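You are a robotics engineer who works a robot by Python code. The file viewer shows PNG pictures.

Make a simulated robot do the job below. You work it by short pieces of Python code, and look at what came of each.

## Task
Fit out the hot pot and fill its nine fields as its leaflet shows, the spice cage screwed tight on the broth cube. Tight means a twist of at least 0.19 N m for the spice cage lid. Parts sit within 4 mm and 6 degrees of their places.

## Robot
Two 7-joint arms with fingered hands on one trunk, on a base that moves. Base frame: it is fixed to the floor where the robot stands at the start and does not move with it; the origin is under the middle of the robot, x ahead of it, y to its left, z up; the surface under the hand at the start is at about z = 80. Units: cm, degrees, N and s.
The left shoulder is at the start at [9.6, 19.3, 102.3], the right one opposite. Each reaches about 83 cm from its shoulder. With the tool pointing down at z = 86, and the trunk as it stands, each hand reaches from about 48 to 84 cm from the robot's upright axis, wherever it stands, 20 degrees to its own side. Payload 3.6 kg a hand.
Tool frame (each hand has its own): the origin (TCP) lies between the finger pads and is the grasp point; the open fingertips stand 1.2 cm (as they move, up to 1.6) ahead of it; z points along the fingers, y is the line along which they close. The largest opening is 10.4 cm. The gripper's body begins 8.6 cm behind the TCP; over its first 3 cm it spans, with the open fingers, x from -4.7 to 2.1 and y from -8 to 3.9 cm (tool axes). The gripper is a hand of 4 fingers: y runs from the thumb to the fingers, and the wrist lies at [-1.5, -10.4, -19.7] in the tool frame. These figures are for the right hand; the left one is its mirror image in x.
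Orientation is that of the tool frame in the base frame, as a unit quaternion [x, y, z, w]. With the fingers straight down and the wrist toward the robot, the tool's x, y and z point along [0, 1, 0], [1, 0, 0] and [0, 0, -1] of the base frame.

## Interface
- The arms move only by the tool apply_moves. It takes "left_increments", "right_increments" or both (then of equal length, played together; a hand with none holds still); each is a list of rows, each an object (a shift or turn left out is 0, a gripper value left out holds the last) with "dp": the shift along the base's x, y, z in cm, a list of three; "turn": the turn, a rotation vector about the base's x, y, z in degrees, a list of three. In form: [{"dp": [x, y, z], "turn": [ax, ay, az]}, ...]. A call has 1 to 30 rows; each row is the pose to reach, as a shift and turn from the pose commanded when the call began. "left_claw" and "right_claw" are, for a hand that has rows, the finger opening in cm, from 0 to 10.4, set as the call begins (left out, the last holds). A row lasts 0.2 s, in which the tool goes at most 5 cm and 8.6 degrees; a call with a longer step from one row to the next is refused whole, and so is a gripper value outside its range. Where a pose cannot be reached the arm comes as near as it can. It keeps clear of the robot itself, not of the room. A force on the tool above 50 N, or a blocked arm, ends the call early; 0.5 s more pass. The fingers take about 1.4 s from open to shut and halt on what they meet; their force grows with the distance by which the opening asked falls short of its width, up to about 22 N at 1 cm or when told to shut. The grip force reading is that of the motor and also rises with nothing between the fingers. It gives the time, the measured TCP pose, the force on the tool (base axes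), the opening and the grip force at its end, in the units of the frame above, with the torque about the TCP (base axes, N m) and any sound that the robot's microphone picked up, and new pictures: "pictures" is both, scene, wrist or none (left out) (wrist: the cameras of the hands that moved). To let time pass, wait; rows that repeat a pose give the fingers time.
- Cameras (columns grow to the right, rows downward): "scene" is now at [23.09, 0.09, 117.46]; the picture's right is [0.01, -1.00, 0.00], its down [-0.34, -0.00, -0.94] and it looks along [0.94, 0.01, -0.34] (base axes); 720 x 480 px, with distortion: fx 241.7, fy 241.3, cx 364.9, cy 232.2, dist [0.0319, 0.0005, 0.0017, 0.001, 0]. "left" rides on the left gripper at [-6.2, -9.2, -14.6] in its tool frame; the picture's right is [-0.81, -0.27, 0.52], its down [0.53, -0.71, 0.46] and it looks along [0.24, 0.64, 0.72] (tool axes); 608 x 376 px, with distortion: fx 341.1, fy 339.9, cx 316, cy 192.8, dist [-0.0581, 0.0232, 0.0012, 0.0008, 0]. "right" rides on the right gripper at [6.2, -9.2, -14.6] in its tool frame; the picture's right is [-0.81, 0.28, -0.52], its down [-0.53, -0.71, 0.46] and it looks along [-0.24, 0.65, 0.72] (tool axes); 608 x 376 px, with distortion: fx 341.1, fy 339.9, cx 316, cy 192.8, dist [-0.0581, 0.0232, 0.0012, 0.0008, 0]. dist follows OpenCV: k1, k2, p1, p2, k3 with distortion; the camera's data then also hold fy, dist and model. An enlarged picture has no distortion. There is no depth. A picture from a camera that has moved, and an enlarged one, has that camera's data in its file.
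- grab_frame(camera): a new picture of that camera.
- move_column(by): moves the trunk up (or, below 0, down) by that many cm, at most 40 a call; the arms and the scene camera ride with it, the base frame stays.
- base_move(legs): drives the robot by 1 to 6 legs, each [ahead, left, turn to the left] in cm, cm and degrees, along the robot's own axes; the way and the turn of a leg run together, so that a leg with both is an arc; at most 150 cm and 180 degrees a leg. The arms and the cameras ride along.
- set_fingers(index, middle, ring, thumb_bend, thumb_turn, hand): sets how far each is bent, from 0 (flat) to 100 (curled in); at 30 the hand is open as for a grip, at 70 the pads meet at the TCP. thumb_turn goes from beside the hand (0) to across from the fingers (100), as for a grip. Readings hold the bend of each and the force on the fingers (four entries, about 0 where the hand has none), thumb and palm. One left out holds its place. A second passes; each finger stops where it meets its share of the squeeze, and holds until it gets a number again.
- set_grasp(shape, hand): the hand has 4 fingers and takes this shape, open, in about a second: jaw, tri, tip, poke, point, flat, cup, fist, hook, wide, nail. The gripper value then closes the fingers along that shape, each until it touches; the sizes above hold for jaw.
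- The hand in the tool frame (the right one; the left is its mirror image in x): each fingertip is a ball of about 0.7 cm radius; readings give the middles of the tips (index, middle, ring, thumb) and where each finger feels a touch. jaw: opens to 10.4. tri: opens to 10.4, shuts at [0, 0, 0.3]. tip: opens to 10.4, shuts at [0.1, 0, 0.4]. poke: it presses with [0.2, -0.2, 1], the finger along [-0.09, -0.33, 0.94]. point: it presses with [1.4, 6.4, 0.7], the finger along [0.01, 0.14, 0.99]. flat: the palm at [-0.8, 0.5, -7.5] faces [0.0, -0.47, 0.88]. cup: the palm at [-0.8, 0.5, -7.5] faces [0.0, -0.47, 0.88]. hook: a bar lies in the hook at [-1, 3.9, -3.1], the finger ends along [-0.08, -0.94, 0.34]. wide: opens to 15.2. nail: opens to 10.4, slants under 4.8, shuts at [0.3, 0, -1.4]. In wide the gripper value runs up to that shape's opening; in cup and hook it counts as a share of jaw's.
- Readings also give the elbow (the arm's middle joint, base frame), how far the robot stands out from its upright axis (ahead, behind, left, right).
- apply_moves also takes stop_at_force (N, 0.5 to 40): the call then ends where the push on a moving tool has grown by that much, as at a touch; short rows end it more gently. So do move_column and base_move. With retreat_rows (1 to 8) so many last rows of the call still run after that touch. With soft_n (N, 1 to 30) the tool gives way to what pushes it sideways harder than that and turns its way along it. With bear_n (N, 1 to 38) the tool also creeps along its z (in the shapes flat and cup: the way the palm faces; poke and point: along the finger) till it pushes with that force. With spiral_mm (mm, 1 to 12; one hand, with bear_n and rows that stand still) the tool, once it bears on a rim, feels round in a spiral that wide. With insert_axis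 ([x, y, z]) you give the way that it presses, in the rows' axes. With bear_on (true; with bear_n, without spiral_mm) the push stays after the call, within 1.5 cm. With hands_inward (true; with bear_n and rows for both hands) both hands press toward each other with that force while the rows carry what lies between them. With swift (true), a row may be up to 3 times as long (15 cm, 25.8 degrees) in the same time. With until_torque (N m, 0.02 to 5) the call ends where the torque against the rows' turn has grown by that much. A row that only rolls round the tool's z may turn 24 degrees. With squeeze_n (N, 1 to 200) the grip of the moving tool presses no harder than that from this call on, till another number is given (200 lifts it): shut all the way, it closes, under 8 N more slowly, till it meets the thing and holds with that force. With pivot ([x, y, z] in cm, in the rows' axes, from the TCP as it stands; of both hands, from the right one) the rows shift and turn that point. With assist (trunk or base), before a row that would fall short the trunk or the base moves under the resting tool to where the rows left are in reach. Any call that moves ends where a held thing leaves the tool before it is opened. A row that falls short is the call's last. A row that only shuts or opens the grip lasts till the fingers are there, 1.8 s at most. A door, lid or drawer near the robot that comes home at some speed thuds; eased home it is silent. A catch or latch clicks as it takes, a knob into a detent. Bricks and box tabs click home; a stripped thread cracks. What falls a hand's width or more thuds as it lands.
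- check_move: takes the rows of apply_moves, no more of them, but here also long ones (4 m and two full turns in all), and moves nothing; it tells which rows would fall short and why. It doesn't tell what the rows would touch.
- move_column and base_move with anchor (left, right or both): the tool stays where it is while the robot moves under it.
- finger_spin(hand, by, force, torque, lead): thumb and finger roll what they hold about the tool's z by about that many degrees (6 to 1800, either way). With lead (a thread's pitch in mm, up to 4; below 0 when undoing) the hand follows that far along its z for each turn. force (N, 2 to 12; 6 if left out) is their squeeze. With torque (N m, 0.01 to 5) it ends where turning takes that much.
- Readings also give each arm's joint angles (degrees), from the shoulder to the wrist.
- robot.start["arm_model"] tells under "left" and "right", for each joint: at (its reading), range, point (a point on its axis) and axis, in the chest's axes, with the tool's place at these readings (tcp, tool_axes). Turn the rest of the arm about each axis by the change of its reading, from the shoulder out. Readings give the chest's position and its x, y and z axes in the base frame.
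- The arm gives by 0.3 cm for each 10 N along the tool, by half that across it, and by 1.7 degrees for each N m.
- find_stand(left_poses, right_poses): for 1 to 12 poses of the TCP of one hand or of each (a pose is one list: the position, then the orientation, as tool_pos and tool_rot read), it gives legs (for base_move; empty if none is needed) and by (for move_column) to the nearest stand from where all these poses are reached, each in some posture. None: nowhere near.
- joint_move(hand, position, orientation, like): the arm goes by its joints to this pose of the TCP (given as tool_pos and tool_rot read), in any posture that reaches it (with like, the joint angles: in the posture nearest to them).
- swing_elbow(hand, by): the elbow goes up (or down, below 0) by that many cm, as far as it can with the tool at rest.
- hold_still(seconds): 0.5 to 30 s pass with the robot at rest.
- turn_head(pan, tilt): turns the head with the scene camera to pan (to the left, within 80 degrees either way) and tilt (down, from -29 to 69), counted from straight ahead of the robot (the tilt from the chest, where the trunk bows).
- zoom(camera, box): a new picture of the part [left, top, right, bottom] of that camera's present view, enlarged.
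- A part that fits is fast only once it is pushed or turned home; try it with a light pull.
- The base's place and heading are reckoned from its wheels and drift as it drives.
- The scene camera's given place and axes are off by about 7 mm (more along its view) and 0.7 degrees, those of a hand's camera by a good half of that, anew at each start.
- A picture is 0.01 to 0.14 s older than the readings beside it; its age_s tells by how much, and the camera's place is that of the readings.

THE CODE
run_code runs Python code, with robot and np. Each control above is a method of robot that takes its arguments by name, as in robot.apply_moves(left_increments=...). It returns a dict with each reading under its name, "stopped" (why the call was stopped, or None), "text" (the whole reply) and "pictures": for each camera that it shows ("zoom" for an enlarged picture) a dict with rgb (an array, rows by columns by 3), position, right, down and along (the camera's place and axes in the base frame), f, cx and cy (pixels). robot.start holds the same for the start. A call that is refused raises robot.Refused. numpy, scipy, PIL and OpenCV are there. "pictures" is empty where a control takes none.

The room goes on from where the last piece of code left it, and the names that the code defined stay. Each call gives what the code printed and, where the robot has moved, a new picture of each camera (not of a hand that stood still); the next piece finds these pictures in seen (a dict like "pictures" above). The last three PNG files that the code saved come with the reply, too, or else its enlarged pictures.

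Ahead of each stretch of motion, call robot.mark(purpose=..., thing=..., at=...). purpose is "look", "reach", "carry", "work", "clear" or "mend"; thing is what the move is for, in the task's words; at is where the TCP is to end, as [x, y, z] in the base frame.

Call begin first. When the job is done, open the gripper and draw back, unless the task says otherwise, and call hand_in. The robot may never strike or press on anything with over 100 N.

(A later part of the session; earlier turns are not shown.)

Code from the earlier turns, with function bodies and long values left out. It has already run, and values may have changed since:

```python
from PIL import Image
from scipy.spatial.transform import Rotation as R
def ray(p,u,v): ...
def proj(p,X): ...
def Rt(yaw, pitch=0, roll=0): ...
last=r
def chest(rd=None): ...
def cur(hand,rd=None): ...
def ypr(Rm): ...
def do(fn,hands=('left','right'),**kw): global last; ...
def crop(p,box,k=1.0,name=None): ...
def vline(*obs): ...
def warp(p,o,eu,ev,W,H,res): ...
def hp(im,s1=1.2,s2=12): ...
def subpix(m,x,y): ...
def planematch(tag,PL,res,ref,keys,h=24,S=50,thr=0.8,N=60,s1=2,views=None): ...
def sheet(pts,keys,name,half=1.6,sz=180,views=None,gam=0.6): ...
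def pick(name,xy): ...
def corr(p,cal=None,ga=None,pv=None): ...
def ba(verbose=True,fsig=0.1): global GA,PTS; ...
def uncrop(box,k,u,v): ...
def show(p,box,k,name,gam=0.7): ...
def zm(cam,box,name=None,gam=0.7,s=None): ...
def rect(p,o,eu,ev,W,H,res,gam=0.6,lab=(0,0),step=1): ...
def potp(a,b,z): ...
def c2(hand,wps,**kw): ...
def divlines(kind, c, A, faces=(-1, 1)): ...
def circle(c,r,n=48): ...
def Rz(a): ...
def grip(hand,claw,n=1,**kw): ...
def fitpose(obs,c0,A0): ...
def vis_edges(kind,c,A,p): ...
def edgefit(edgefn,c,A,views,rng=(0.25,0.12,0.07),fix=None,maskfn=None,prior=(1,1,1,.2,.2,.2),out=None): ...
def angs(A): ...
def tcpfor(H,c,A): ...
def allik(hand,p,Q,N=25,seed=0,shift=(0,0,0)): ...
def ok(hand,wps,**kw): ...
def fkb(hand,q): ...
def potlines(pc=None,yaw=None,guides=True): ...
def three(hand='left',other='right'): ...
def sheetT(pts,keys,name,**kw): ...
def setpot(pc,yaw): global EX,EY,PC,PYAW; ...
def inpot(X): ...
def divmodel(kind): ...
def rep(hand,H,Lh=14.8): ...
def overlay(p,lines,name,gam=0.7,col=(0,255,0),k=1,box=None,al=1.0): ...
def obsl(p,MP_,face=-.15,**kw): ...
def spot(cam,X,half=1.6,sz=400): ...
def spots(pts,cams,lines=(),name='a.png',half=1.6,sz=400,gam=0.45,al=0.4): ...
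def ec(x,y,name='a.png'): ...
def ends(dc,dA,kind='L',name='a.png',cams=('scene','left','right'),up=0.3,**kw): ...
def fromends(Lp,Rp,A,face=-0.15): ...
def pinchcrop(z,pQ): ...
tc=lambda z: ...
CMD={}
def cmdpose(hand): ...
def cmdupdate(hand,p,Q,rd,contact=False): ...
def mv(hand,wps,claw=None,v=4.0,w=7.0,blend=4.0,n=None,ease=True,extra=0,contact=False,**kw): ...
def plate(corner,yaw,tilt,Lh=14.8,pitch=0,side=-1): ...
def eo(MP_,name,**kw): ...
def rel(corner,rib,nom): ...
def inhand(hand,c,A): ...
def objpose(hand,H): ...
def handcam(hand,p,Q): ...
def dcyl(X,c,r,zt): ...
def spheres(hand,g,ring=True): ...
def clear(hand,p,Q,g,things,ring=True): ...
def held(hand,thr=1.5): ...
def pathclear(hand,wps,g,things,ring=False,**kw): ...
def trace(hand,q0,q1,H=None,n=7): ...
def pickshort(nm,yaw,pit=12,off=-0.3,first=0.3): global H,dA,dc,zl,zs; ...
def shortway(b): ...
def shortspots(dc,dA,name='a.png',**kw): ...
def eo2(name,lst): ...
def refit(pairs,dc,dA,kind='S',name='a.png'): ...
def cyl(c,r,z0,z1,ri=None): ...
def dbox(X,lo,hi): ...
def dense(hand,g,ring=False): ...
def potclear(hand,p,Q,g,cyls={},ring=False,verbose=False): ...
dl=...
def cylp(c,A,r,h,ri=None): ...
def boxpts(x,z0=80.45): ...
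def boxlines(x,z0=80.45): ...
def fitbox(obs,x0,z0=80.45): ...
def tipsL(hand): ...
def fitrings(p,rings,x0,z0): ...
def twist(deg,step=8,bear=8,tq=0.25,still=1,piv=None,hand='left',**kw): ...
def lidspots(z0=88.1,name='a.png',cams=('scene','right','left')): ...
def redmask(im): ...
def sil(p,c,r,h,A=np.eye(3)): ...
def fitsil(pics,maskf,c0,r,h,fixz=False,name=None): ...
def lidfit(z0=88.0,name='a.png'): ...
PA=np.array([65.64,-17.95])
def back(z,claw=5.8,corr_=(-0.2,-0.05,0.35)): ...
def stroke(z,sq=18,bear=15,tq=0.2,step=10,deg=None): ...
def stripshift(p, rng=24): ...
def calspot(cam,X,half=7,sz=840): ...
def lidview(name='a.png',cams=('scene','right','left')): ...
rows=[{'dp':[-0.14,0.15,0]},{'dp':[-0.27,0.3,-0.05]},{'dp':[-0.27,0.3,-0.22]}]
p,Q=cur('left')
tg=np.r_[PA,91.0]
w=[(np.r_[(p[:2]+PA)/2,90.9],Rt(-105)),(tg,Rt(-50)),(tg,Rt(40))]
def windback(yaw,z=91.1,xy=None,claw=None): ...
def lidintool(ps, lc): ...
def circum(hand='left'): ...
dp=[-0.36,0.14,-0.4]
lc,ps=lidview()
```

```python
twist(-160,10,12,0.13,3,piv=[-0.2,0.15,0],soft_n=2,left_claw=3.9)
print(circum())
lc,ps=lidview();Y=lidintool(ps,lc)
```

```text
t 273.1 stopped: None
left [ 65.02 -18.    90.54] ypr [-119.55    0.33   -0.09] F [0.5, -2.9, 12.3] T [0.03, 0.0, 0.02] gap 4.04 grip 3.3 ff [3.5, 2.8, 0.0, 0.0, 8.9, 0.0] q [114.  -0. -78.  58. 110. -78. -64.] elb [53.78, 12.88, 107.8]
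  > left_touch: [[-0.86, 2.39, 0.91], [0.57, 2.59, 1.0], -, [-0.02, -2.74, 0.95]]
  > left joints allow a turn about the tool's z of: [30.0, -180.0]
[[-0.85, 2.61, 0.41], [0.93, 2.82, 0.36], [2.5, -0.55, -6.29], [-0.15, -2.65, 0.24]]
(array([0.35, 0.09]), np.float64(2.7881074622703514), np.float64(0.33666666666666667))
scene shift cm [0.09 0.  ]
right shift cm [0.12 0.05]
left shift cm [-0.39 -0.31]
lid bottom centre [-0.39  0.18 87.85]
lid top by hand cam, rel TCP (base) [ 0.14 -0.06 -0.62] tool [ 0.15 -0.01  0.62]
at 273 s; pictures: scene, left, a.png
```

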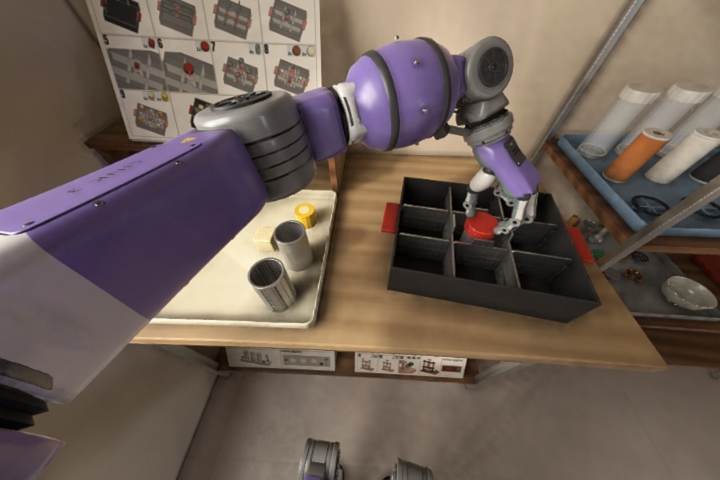

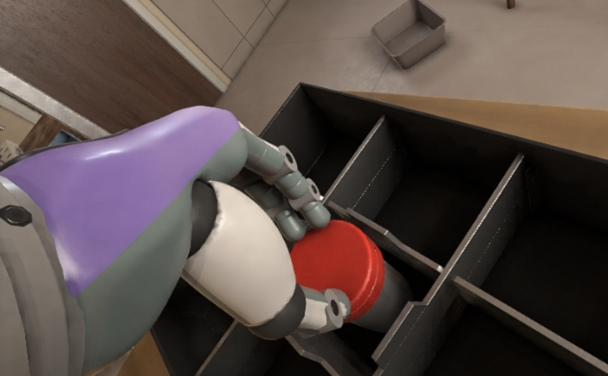

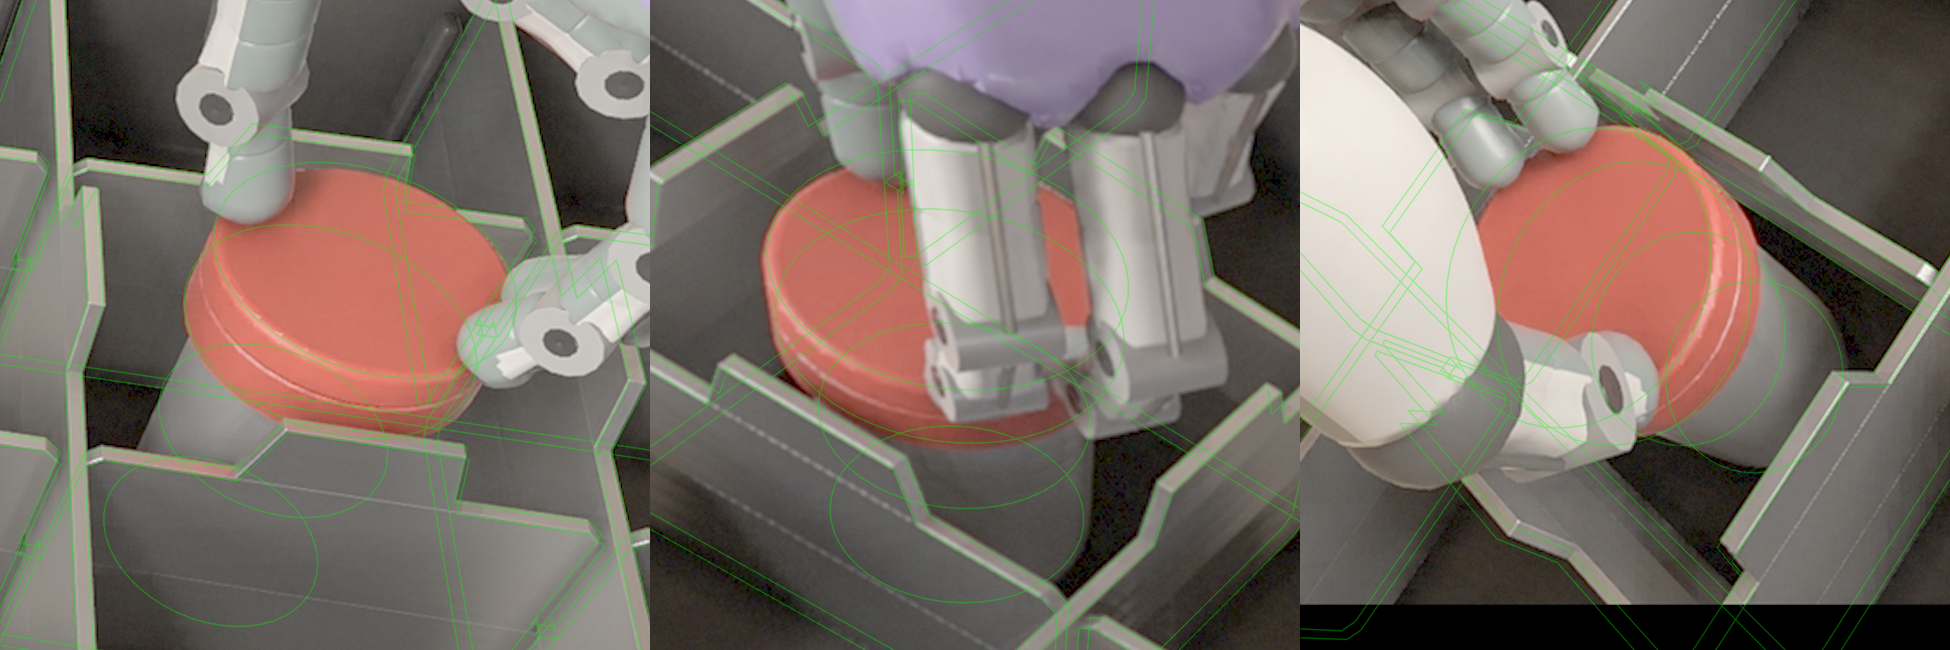

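```python
def windback(yaw,dz,dxy=(0,0),claw=None):
    p,Q=cur('left')
    deg=yaw-ypr(Q)[0];dp=np.r_[dxy,dz];f=lambda v:[float(x) for x in v]
    rows=[{'dp':f(dp*[0,0,0.45])},{'dp':f(dp*[0,0,0.9])},{'dp':f(dp*[.5,.5,1]),'turn':[0,0,3.]},{'dp':f(dp),'turn':[0,0,11.]}]
    n=int(np.ceil((deg-11)/20))+1;wt=np.ones(n);wt[0]=0.7;wt[-1]=0.4
    rows+=[{'dp':f(dp),'turn':[0,0,float(a)]} for a in 11+np.cumsum(wt)/wt.sum()*(deg-11)]
    kw={'left_claw':claw} if claw else {}
    do(robot.apply_moves,('left',),left_increments=rows,**kw);CMD.pop('left',None)
windback(40,1.5,(0.05,0.15),claw=4.6)
lc,ps=lidview();Y=lidintool(ps,lc);print(last['left_fingertips'])
```

```text
t 276.2 stopped: None
left [ 65.31 -17.75  91.42] ypr [39.84  0.37 -0.3 ] F [0.2, 0.3, 0.1] T [-0.01, -0.03, 0.01] gap 4.66 grip 0.0 ff [0.1, 0.0, 0.0, 0.0, 0.1, 0.1] q [ 124.  -14.  -92.   74.   63. -109.  123.] elb [52.52, 5.59, 112.01]
  > left joints allow a turn about the tool's z of: [190.0, -20.0]
scene shift cm [ 0.09 -0.02]
right shift cm [0.22 0.15]
left shift cm [0.   0.02]
lid bottom centre [-0.36  0.39 87.84]
lid top by hand cam, rel TCP (base) [-0.11  0.26 -1.77] tool [0.28 0.1  1.76]
[[-0.92, 2.96, 0.44], [0.94, 3.05, 0.39], [2.54, -0.72, -5.52], [-0.06, -3.07, 0.33]]
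at 276 s; pictures: scene, left, a.png
```

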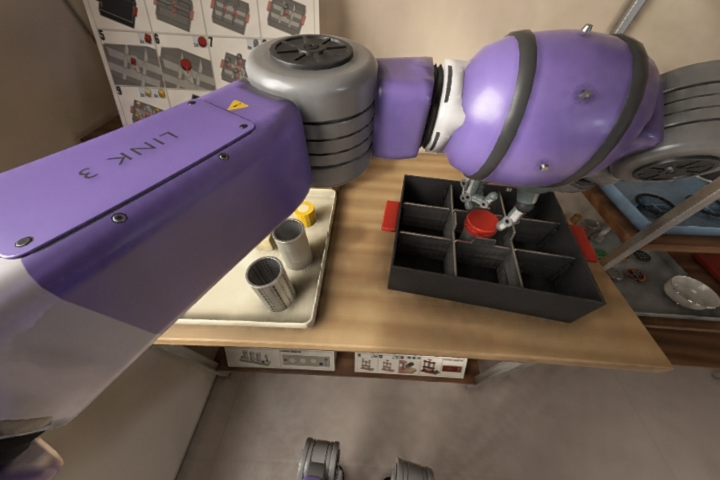

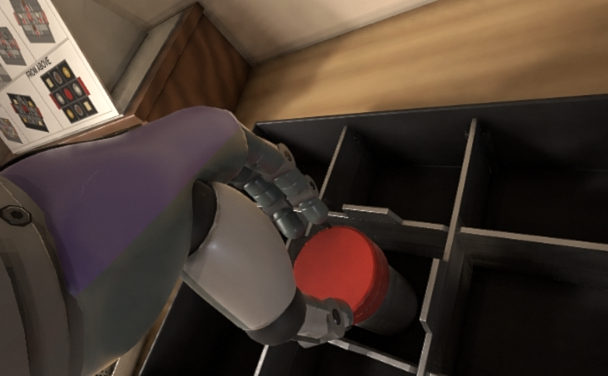

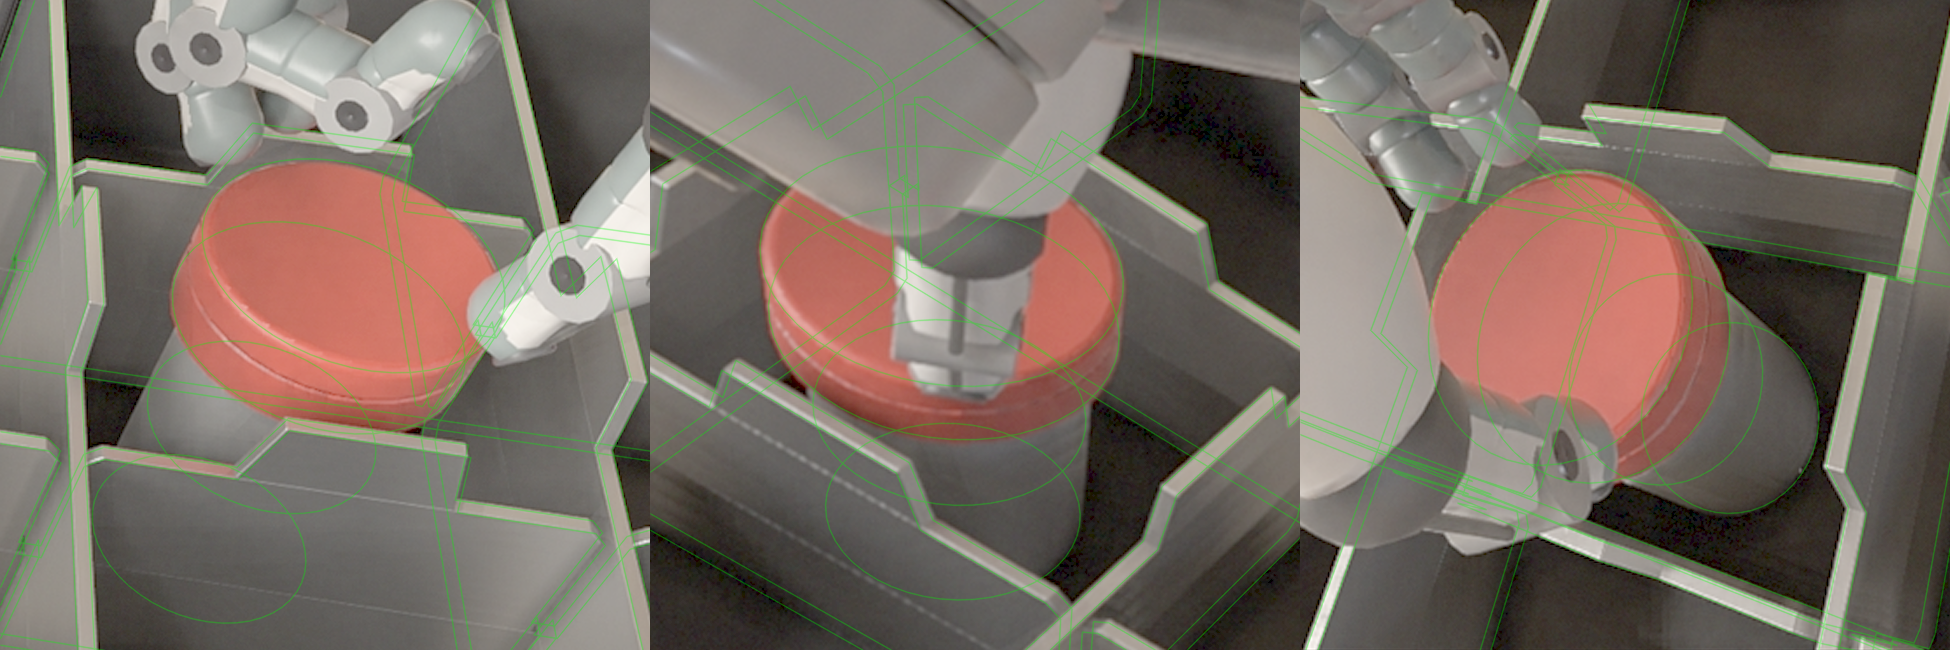

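```python
dp=np.array([-0.1,0.24,-1.25])
do(robot.apply_moves,('left',),left_increments=[{'dp':list(dp*s)} for s in(0.15,0.45,0.8,1)],left_claw=5.6)
grip('left',0,1,squeeze_n=10);print(last['left_fingertips'],circum())
dp=np.array([0.36,-0.39,0.05])
do(robot.apply_moves,('left',),left_increments=[{'dp':list(dp*s)} for s in(0.3,0.7,1)]);CMD.pop('left',None)
lc,ps=lidview();Y=lidintool(ps,lc);print(last['left_fingertips'],circum())
```

```text
t 277.4 stopped: None
left [ 65.11 -17.51  90.11] ypr [39.58  0.41 -0.2 ] F [0.0, 0.4, 0.0] T [0.02, -0.01, -0.03] gap 5.42 grip 0.1 ff [0.0, 0.1, 0.0, 0.1, 0.0, 0.0] q [ 123.  -14.  -93.   75.   62. -109.  124.] elb [52.52, 5.6, 111.3]
  > left joints allow a turn about the tool's z of: [190.0, -20.0]
t 278.5 stopped: None
left [ 65.08 -17.51  90.16] ypr [39.58  0.57 -0.14] F [-0.2, 0.3, 1.4] T [0.01, -0.02, 0.01] gap 4.79 grip 4.6 ff [2.4, 1.5, 0.0, 0.0, 3.5, 0.1] q [ 123.  -14.  -93.   75.   62. -109.  124.] elb [52.52, 5.6, 111.3]
  > left_mean force: [-0.16, 0.04, 0.48]
  > left_touch: [[-0.83, 2.8, 0.64], [0.66, 2.61, 0.77], -, [-0.16, -2.73, 0.72]]
  > right_mean force: [-0.07, -0.07, 0.29]
  > left joints allow a turn about the tool's z of: [190.0, -20.0]
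[[-0.89, 3.22, 0.38], [0.9, 3.15, 0.51], [2.48, -0.76, -5.92], [0.03, -3.16, 0.32]] (array([-0.12,  0.08]), np.float64(3.2385110502057923), np.float64(0.4033333333333333))
t 279.6 stopped: None
left [ 65.32 -17.86  90.36] ypr [39.58  0.52 -0.24] F [-1.0, 0.2, 3.5] T [0.02, 0.04, -0.04] gap 4.78 grip 5.4 ff [1.8, 2.5, 0.1, 0.1, 4.7, 0.0] q [ 123.  -15.  -93.   73.   62. -108.  123.] elb [52.37, 5.28, 111.37]
  > left_touch: [[-0.7, 2.71, 0.71], [0.74, 2.67, 0.75], -, [-0.07, -2.74, 0.7]]
  > left joints allow a turn about the tool's z of: [180.0, -20.0]
scene shift cm [ 0.09 -0.02]
right shift cm [0.22 0.15]
left shift cm [0.06 0.  ]
lid bottom centre [-0.08  0.09 87.91]
lid top by hand cam, rel TCP (base) [ 0.19  0.02 -0.66] tool [-0.1   0.17  0.66]
[[-0.9, 3.11, 0.39], [0.9, 3.01, 0.36], [2.51, -0.62, -6.15], [0.03, -3.16, 0.32]] (array([-0.17,  0.01]), np.float64(3.180668910528309), np.float64(0.3566666666666667))
at 280 s; pictures: scene, left, a.png
```

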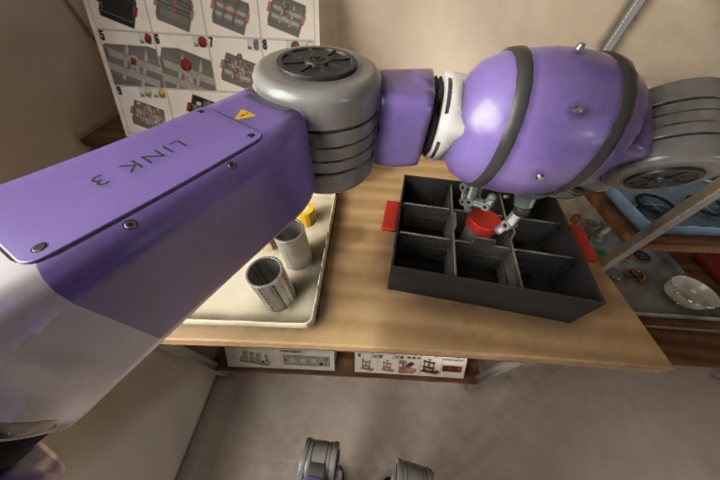

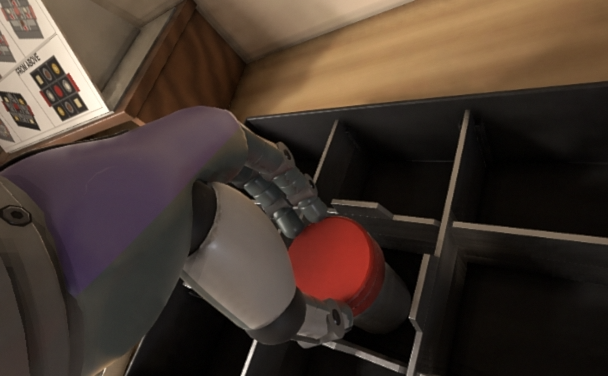

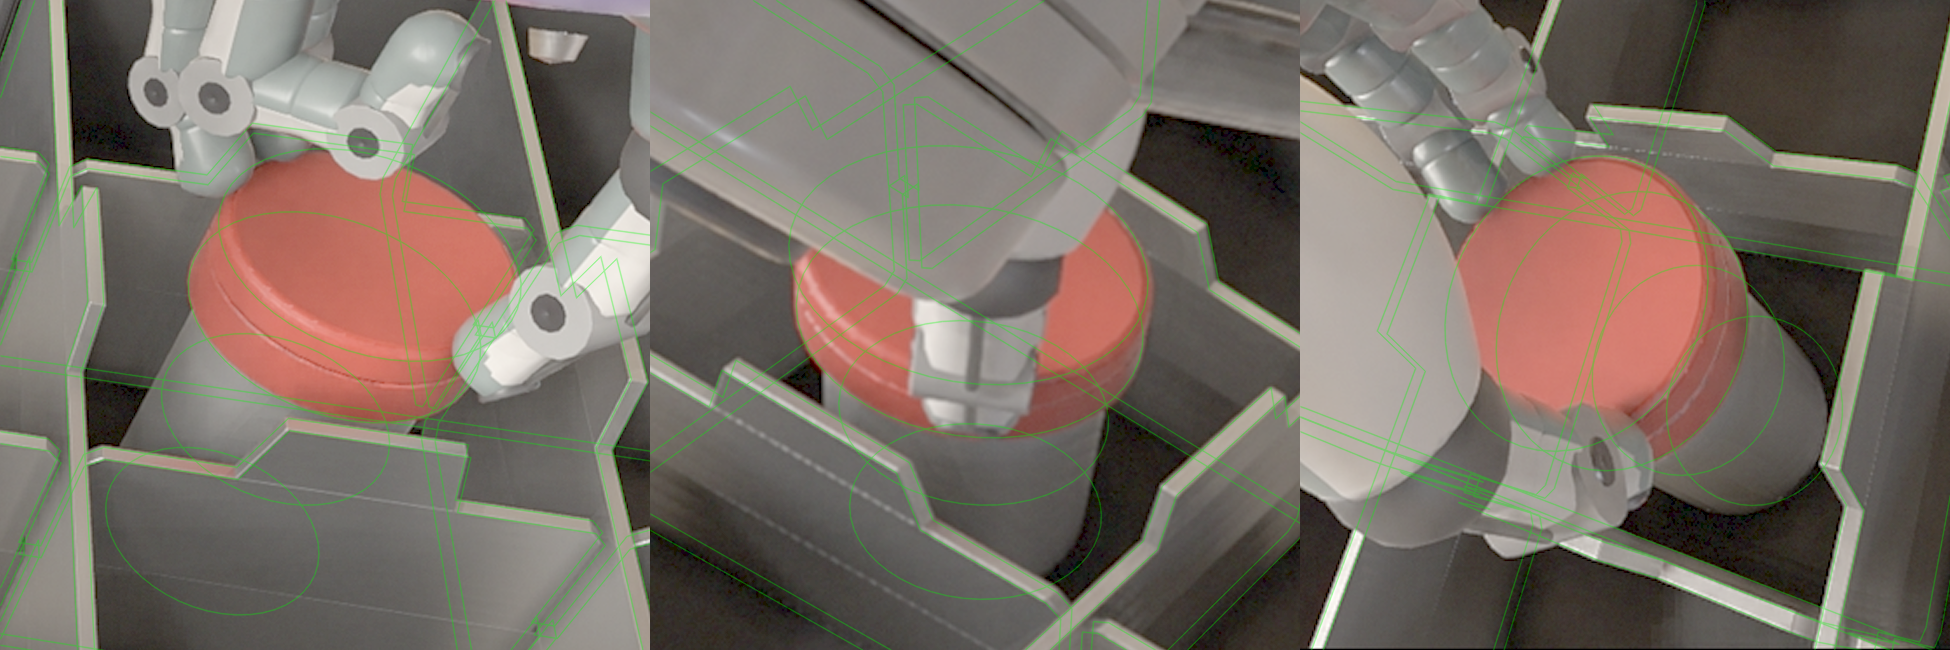

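```python
def twist2(deg,step,bear,tq,pre,piv,still=3,**kw):
    n=int(np.ceil(abs(deg)/step))+1;wt=np.ones(n);wt[0]=wt[-1]=0.5;a=np.cumsum(wt)/wt.sum()*deg
    f=lambda v:[float(x) for x in v];pre=np.array(pre,float)
    rows=[{'dp':f(pre*min(1,(i+1)/2))} for i in range(still)]+[{'dp':f(pre),'turn':[0,0,float(x)]} for x in a]
    if tq: kw['until_torque']=tq
    rd=do(robot.apply_moves,('left',),left_increments=rows,pivot=f(piv),bear_n=bear,**kw);CMD.pop('left',None);print(last['left_fingertips'],circum());return rd
twist2(-165,9,14,0.09,[-0.26,0.3,0],[0.24,-0.16,0],still=4,soft_n=1.5)
lc,ps=lidview();Y=lidintool(ps,lc)
```

```text
t 285.1 stopped: stopped in row 23 (left hand): the torque grew by the amount asked; the commanded pose is now the measured one
left [ 65.54 -17.88  90.06] ypr [-116.48    0.74    0.65] F [0.3, 1.4, 4.9] T [0.11, -0.02, 0.03] gap 4.7 grip 5.1 ff [3.9, 2.8, 0.0, 0.1, 8.7, 0.1] q [114.   1. -78.  61. 108. -77. -60.] elb [53.96, 13.47, 107.39]
  > left_touch: [[-0.76, 2.66, 0.57], [0.85, 2.54, 0.57], -, [-0.2, -2.8, 0.7]]
  > left joints allow a turn about the tool's z of: [30.0, -170.0]
  > stopped in row 23 (left hand): the torque grew by the amount asked; the commanded pose is now the measured one
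[[-0.9, 3.11, 0.39], [0.91, 3.07, 0.42], [2.54, -0.47, -6.47], [-0.24, -3.24, 0.33]] (array([-0.06, -0.01]), np.float64(3.2324567615968567), np.float64(0.38000000000000006))
scene shift cm [0.11 0.  ]
right shift cm [0.25 0.15]
left shift cm [-0.53 -0.34]
lid bottom centre [-0.07  0.44 87.53]
lid top by hand cam, rel TCP (base) [ 0.01 -0.03 -0.38] tool [0.01 0.03 0.38]
at 285 s; pictures: scene, left, a.png
```

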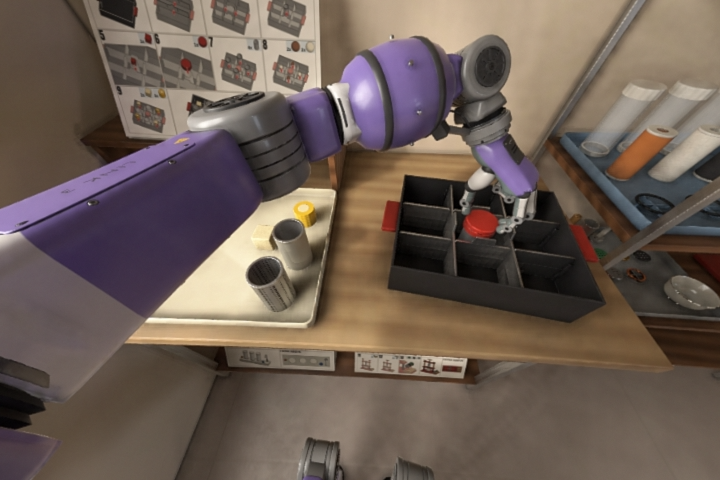

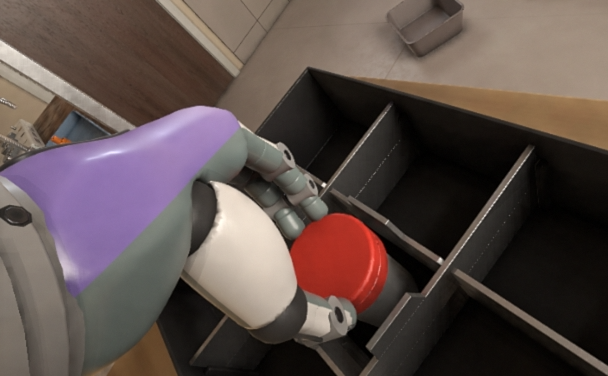

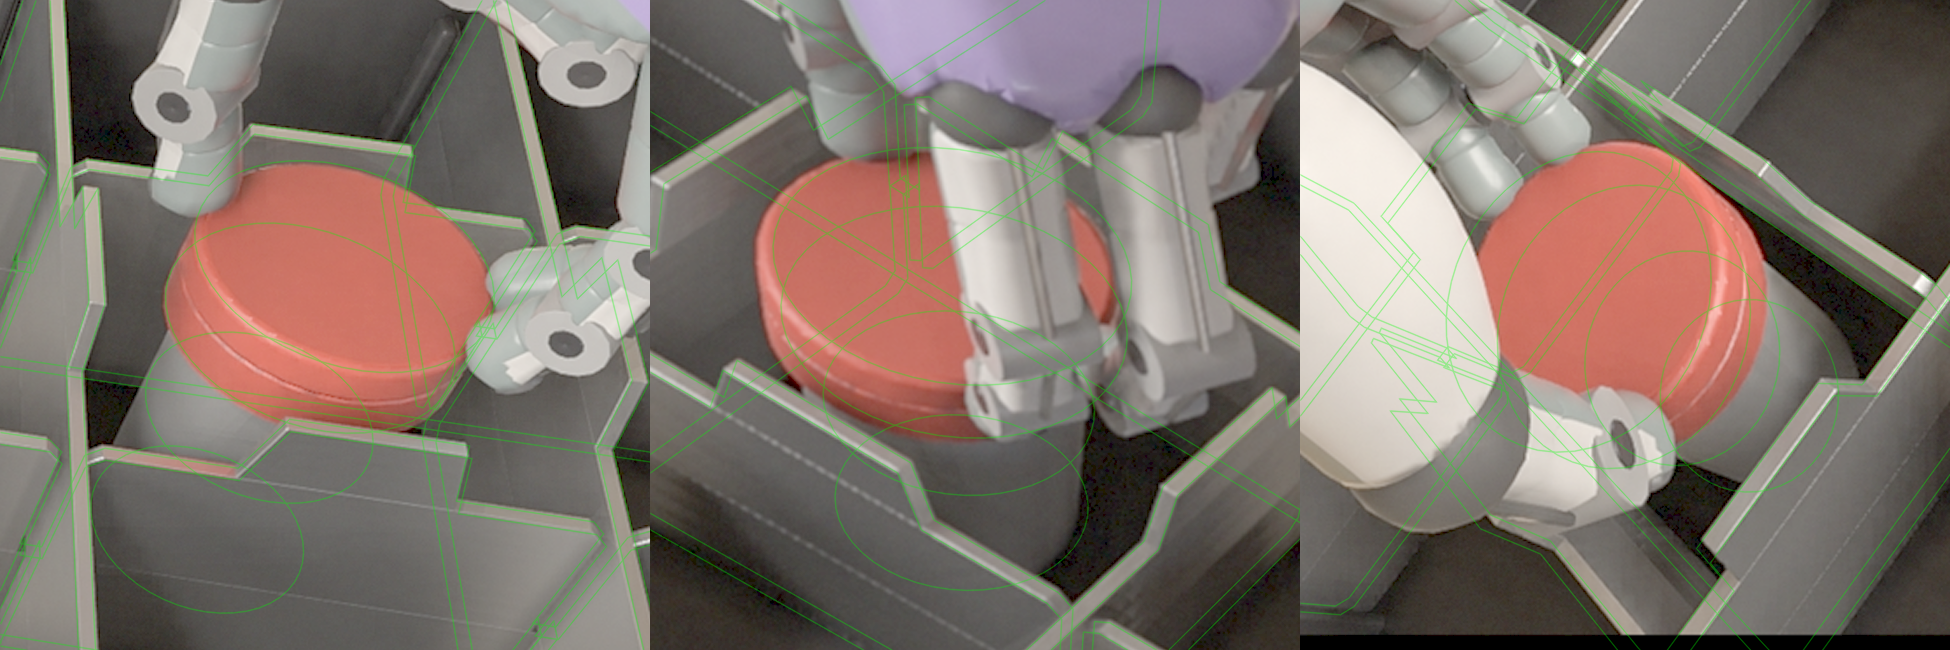

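```python
def lidview(name='a.png',cams=('scene','right','left'),c0=None,ps=None):
    ps=ps or [calspot(cam,potp(0,0,87.5),6.5,780) for cam in cams]
    c=fitsil(ps,redmask,lc if c0 is None else c0,2.78,1.82);c=fitsil(ps,redmask,c,2.78,1.82);print('lid bottom centre',inpot(c))
    Image.fromarray(np.hstack([overlay(p,cylp(c,np.eye(3),2.78,1.82)+cylp(np.r_[c[:2],80.62],np.eye(3),2.3,4)+dl,None,gam=0.45,al=0.35)[60:-60,90:-90] for p in ps])).save(name);return c,ps
lc,ps=lidview(c0=potp(-0.35,0.5,87.8))
for pr in((0,1),(1,2),(0,2)):
    print(pr,inpot(fitsil([ps[i] for i in pr],redmask,lc,2.78,1.82)))
print(last['text'])
```

```text
scene shift cm [0.11 0.  ]
right shift cm [0.25 0.16]
left shift cm [-0.52 -0.34]
lid bottom centre [-0.36  0.56 87.74]
(0, 1) [-0.36  0.55 87.75]
(1, 2) [-0.33  0.59 87.61]
(0, 2) [-0.46  0.67 87.9 ]
t: 285.1
left_tool_pos: [65.54, -17.88, 90.06]
left_tool_rot: [0.973, -0.229, 0.007, -0.005]
left_ft_force: [0.3, 1.4, 4.9]
left_torque: [0.11, -0.02, 0.03]
left_finger_gap: 4.7
left_grasp_force: 5.1
left_shape: tri
left_bend: [51.0, 53.0, 100.0, 52.0, 99.0]
left_finger forces: [3.9, 2.8, 0.0, 0.1, 8.7, 0.1]
left_fingertips: [[-0.9, 3.11, 0.39], [0.91, 3.07, 0.42], [2.54, -0.47, -6.47], [-0.24, -3.24, 0.33]]
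left_touch: [[-0.76, 2.66, 0.57], [0.85, 2.54, 0.57], -, [-0.2, -2.8, 0.7]]
left_joint angles: [113.9, 0.9, -77.5, 61.0, 107.5, -76.9, -59.9]
left_elbow: [53.96, 13.47, 107.39]
right_tool_pos: [52.58, -41.06, 112.21]
right_tool_rot: [0.707, 0.707, -0.001, 0.001]
right_ft_force: [0.2, 0.1, 0.4]
right_torque: [-0.01, 0.0, 0.02]
right_finger_gap: 10.34
right_grasp_force: 0.1
right_shape: jaw
right_bend: [30.0, 30.0, 30.0, 30.0, 97.0]
right_finger forces: [0.1, 0.1, 0.1, 0.1, 0.1, 0.1]
right_fingertips: [[0.61, 5.84, 0.31], [-1.15, 5.91, 0.4], [-2.82, 5.93, 0.03], [-0.01, -5.92, 0.11]]
right_joint angles: [143.1, 92.5, -64.7, 120.7, -84.6, 97.6, -151.4]
right_elbow: [23.61, -53.69, 112.75]
left joints allow a turn about the tool's z of: [30.0, -170.0]
trunk travel left (down, up): [-34.2, 19.4]
robot x, y, heading: [14.9, -3.26, -0.3]
stands out: [62.2, 27.6, 26.0, 56.9]
chest position: [21.07, -3.09, 112.04]
chest axes: [[0.8477, -0.0024, -0.5305], [0.0027, 1.0, -0.0003], [0.5305, -0.0012, 0.8477]]
head pan, tilt: [10.0, 50.1]
stopped in row 23 (left hand): the torque grew by the amount asked; the commanded pose is now the measured one
at 285 s; pictures: a.png
```

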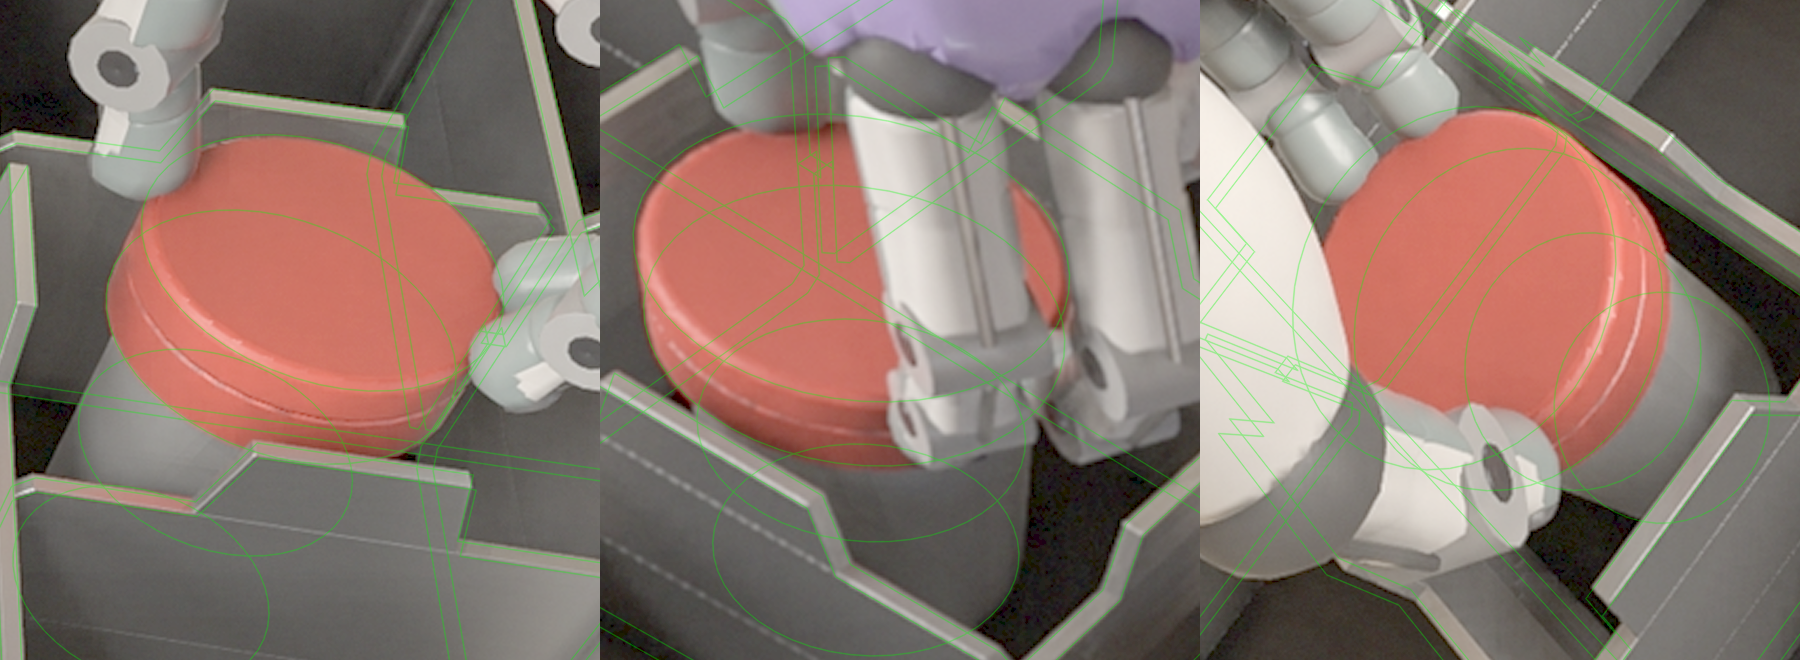

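```python
robot.mark(purpose='mend',thing='spice cage',at=list(potp(0,0,89.6)))
grip('left',5.8,1)
p,Q=cur('left');Qn=Rt(-116)
t=R.from_matrix(Qn@Q.T).as_rotvec(degrees=True)
do(robot.apply_moves,('left',),left_increments=[{'dp':[0,0,-0.3],'turn':list(t/2)},{'dp':[0,0,-0.55],'turn':list(t)}])
grip('left',0,1,squeeze_n=12);print(last['left_fingertips'],circum());CMD.pop('left',None)
lc,ps=lidview();Y=lidintool([ps[0],ps[1],calspot('left',potp(0,0,87.5),6.5,650)],lc)
```

```text
t 287.0 stopped: None
left [ 65.53 -17.89  90.06] ypr [-116.48    0.6     0.56] F [-0.2, -0.3, -0.1] T [-0.02, -0.02, -0.01] gap 5.67 grip 0.0 ff [0.0, 0.1, 0.0, 0.1, 0.0, 0.0] q [114.   1. -77.  61. 108. -77. -60.] elb [53.96, 13.47, 107.39]
  > left_mean force: [0.0, -0.01, 0.75]
  > right_mean force: [-0.09, 0.27, -0.24]
  > left joints allow a turn about the tool's z of: [30.0, -170.0]
t 287.9 stopped: None
left [ 65.48 -17.82  89.12] ypr [-116.02    0.06   -0.25] F [0.8, -0.1, -0.7] T [0.0, 0.03, -0.01] gap 5.7 grip 0.0 ff [0.0, 0.0, 0.1, 0.0, 0.0, 0.0] q [113.   0. -77.  60. 108. -77. -60.] elb [53.78, 13.35, 106.64]
  > left joints allow a turn about the tool's z of: [30.0, -170.0]
t 288.8 stopped: None
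left [ 65.47 -17.82  89.17] ypr [-116.02    0.06   -0.25] F [-0.4, -0.4, -0.2] T [0.01, -0.01, -0.02] gap 5.06 grip 9.4 ff [0.0, 1.2, 0.0, 0.1, 0.8, 0.0] q [113.   0. -77.  60. 108. -77. -60.] elb [53.53, 13.72, 106.58]
  > left_mean force: [-0.14, -0.26, 0.2]
  > left_touch: [-, [0.63, 2.29, 0.41], -, [-0.05, -3.02, 0.26]]
  > right_mean force: [-0.06, -0.12, 0.0]
  > left joints allow a turn about the tool's z of: [30.0, -170.0]
[[-0.81, 3.18, 0.21], [0.91, 2.9, 0.47], [2.53, -0.78, -5.6], [-0.01, -3.75, 0.23]] (array([-0.49, -0.29]), np.float64(3.4890081981988836), np.float64(0.3033333333333333))
scene shift cm [ 0.11 -0.02]
right shift cm [0.25 0.14]
left shift cm [-0.54 -0.17]
lid bottom centre [-0.3   0.7  87.74]
left shift cm [-0.52 -0.16]
lid top by hand cam, rel TCP (base) [-0.01  0.28  0.67] tool [-0.14 -0.25 -0.67]
at 289 s; pictures: scene, left, a.png
```

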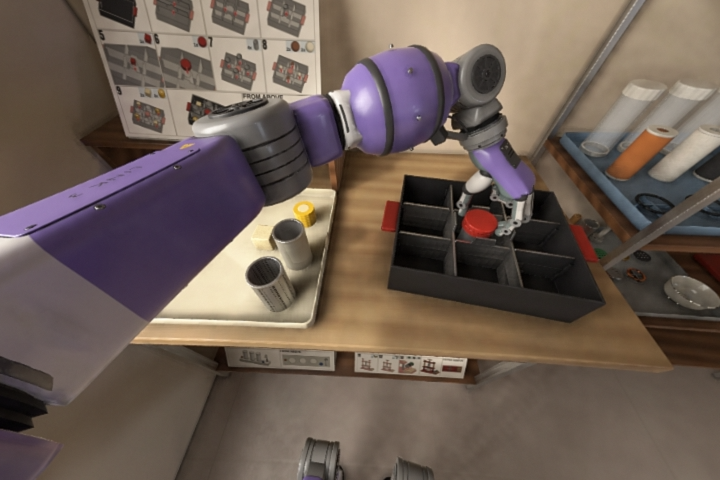

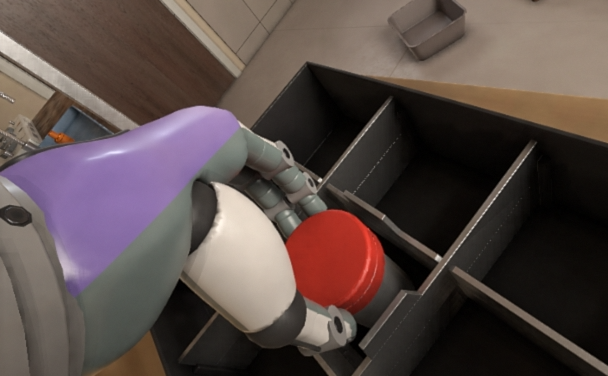

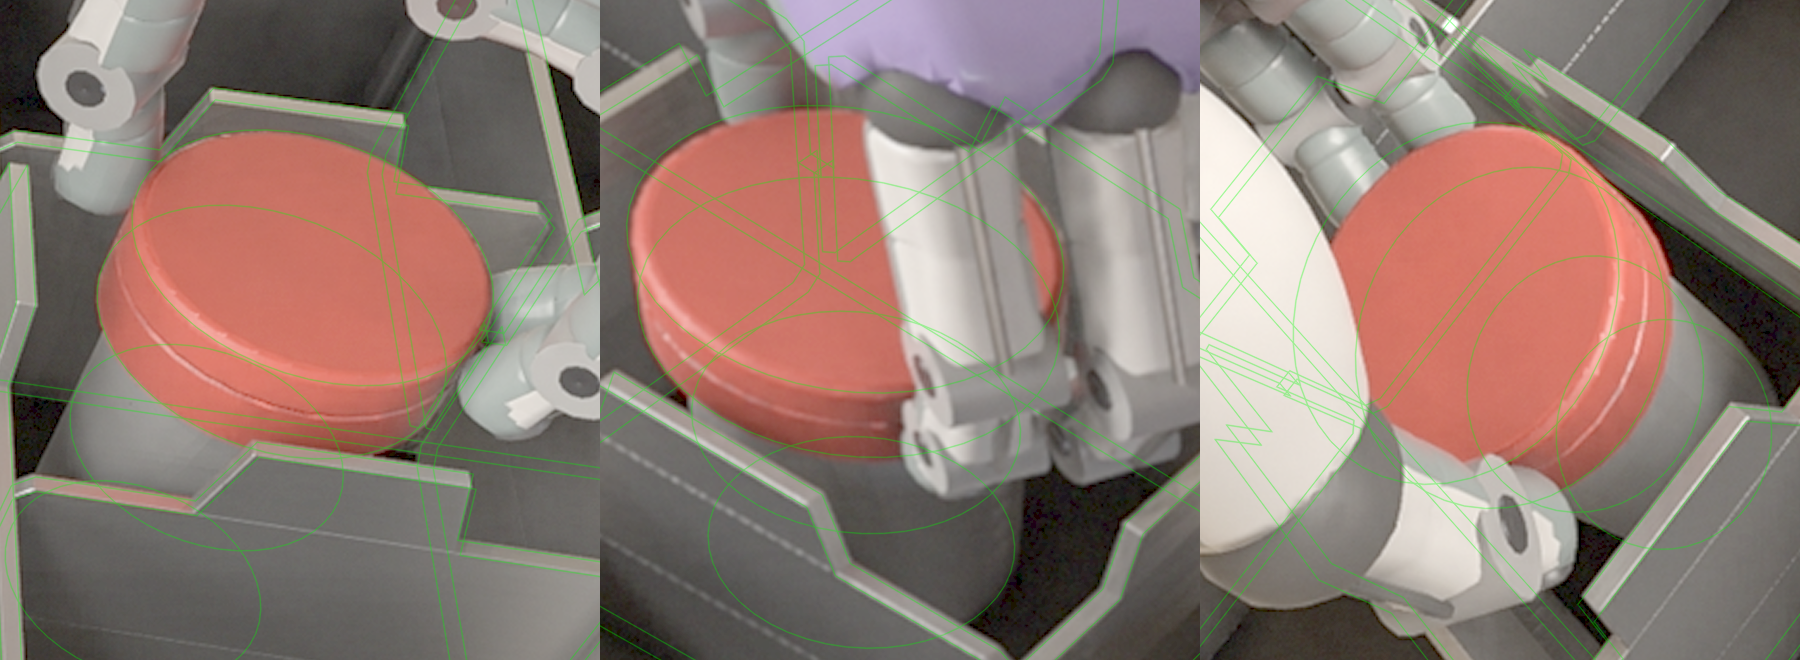

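```python
grip('left',0,2,squeeze_n=12);print(last['left_fingertips'],circum())
if held('left',3):
    p=cur('left')[0]
    mv('left',[(p+[0,0,0.35],None),([65.7,-18.1,p[2]+0.45],Rt(-58))],v=0.2,w=8,blend=0.1)
    lc,ps=lidview(c0=potp(0,0,88.1));print(last['left_fingertips'],circum())
```

```text
t 289.5 stopped: None
left [ 65.47 -17.82  89.16] ypr [-116.02    0.06   -0.25] F [-0.2, -0.8, -0.1] T [-0.03, 0.02, -0.03] gap 4.71 grip 11.7 ff [6.1, 4.7, 0.0, 0.0, 10.9, 0.0] q [113.   0. -77.  60. 108. -77. -60.] elb [53.53, 13.72, 106.58]
  > left_mean force: [0.32, 0.33, -0.04]
  > left_touch: [[-0.79, 2.55, 0.41], [0.65, 2.4, 0.27], -, [-0.01, -2.86, 0.25]]
  > right_mean force: [0.08, 0.35, -0.18]
  > left joints allow a turn about the tool's z of: [30.0, -170.0]
[[-0.89, 2.98, 0.37], [0.87, 2.9, 0.26], [2.55, -0.79, -6.19], [0.05, -3.39, 0.25]] (array([-0.15, -0.17]), np.float64(3.230940826329836), np.float64(0.29333333333333333))
t 292.2 stopped: None
left [ 65.93 -18.15  89.57] ypr [-57.84  -0.06   0.22] F [0.0, -0.3, -0.7] T [0.03, -0.02, 0.0] gap 4.71 grip 12.0 ff [6.5, 4.6, 0.0, 0.0, 11.4, 0.0] q [119.  12. -89.  92.  70. -56.  28.] elb [54.14, 19.68, 109.18]
  > left_touch: [[-0.8, 2.55, 0.35], [0.59, 2.42, 0.39], -, [-0.07, -2.8, 0.34]]
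  > left joints allow a turn about the tool's z of: [80.0, -110.0]
  err [ 0.23 -0.05 -0.04] [ 0.06 -0.22  0.16]
scene shift cm [ 0.11 -0.02]
right shift cm [0.25 0.16]
left shift cm [-0.2  -0.32]
lid bottom centre [-0.26 -0.1  88.21]
[[-0.89, 2.98, 0.37], [0.87, 2.9, 0.26], [2.49, -0.4, -6.55], [0.05, -3.39, 0.25]] (array([-0.15, -0.17]), np.float64(3.230940826329836), np.float64(0.29333333333333333))
at 292 s; pictures: scene, left, a.png
```

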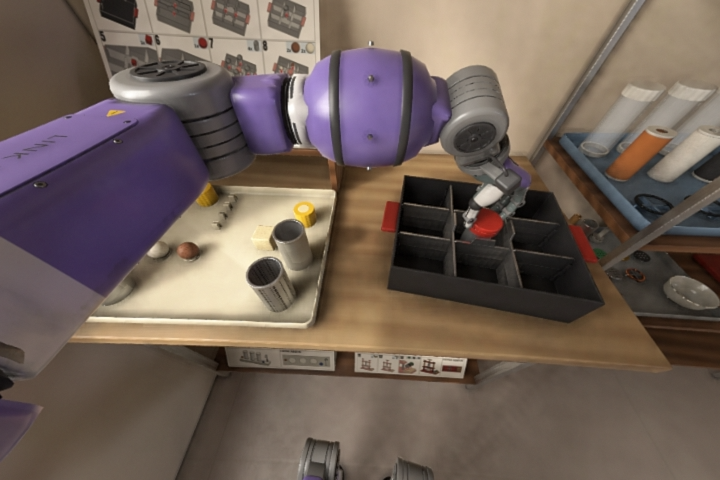

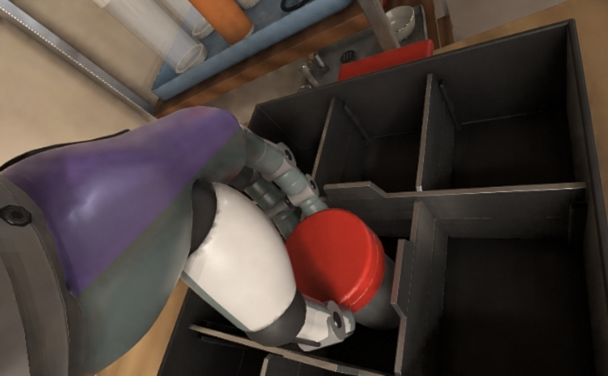

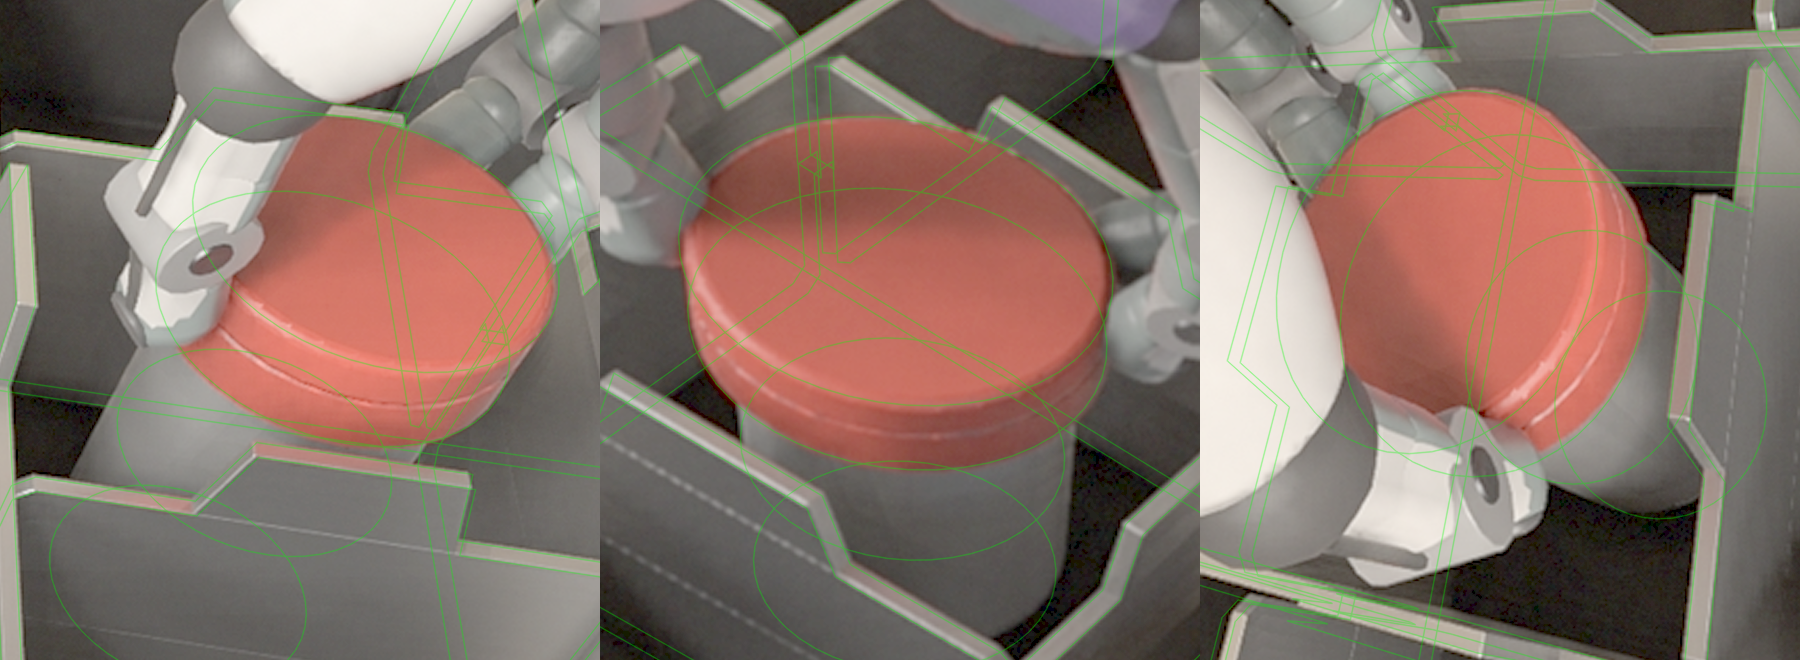

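```python
cs=[potp(a,b,88.07) for a,b in((12.3,15.3),(12.3,-15.3),(-12.3,-15.3),(-12.3,15.3))]
spots(cs,('scene','right'),potlines(),'a.png',half=1.6,sz=330)
```

```text
at 292 s; pictures: a.png
```

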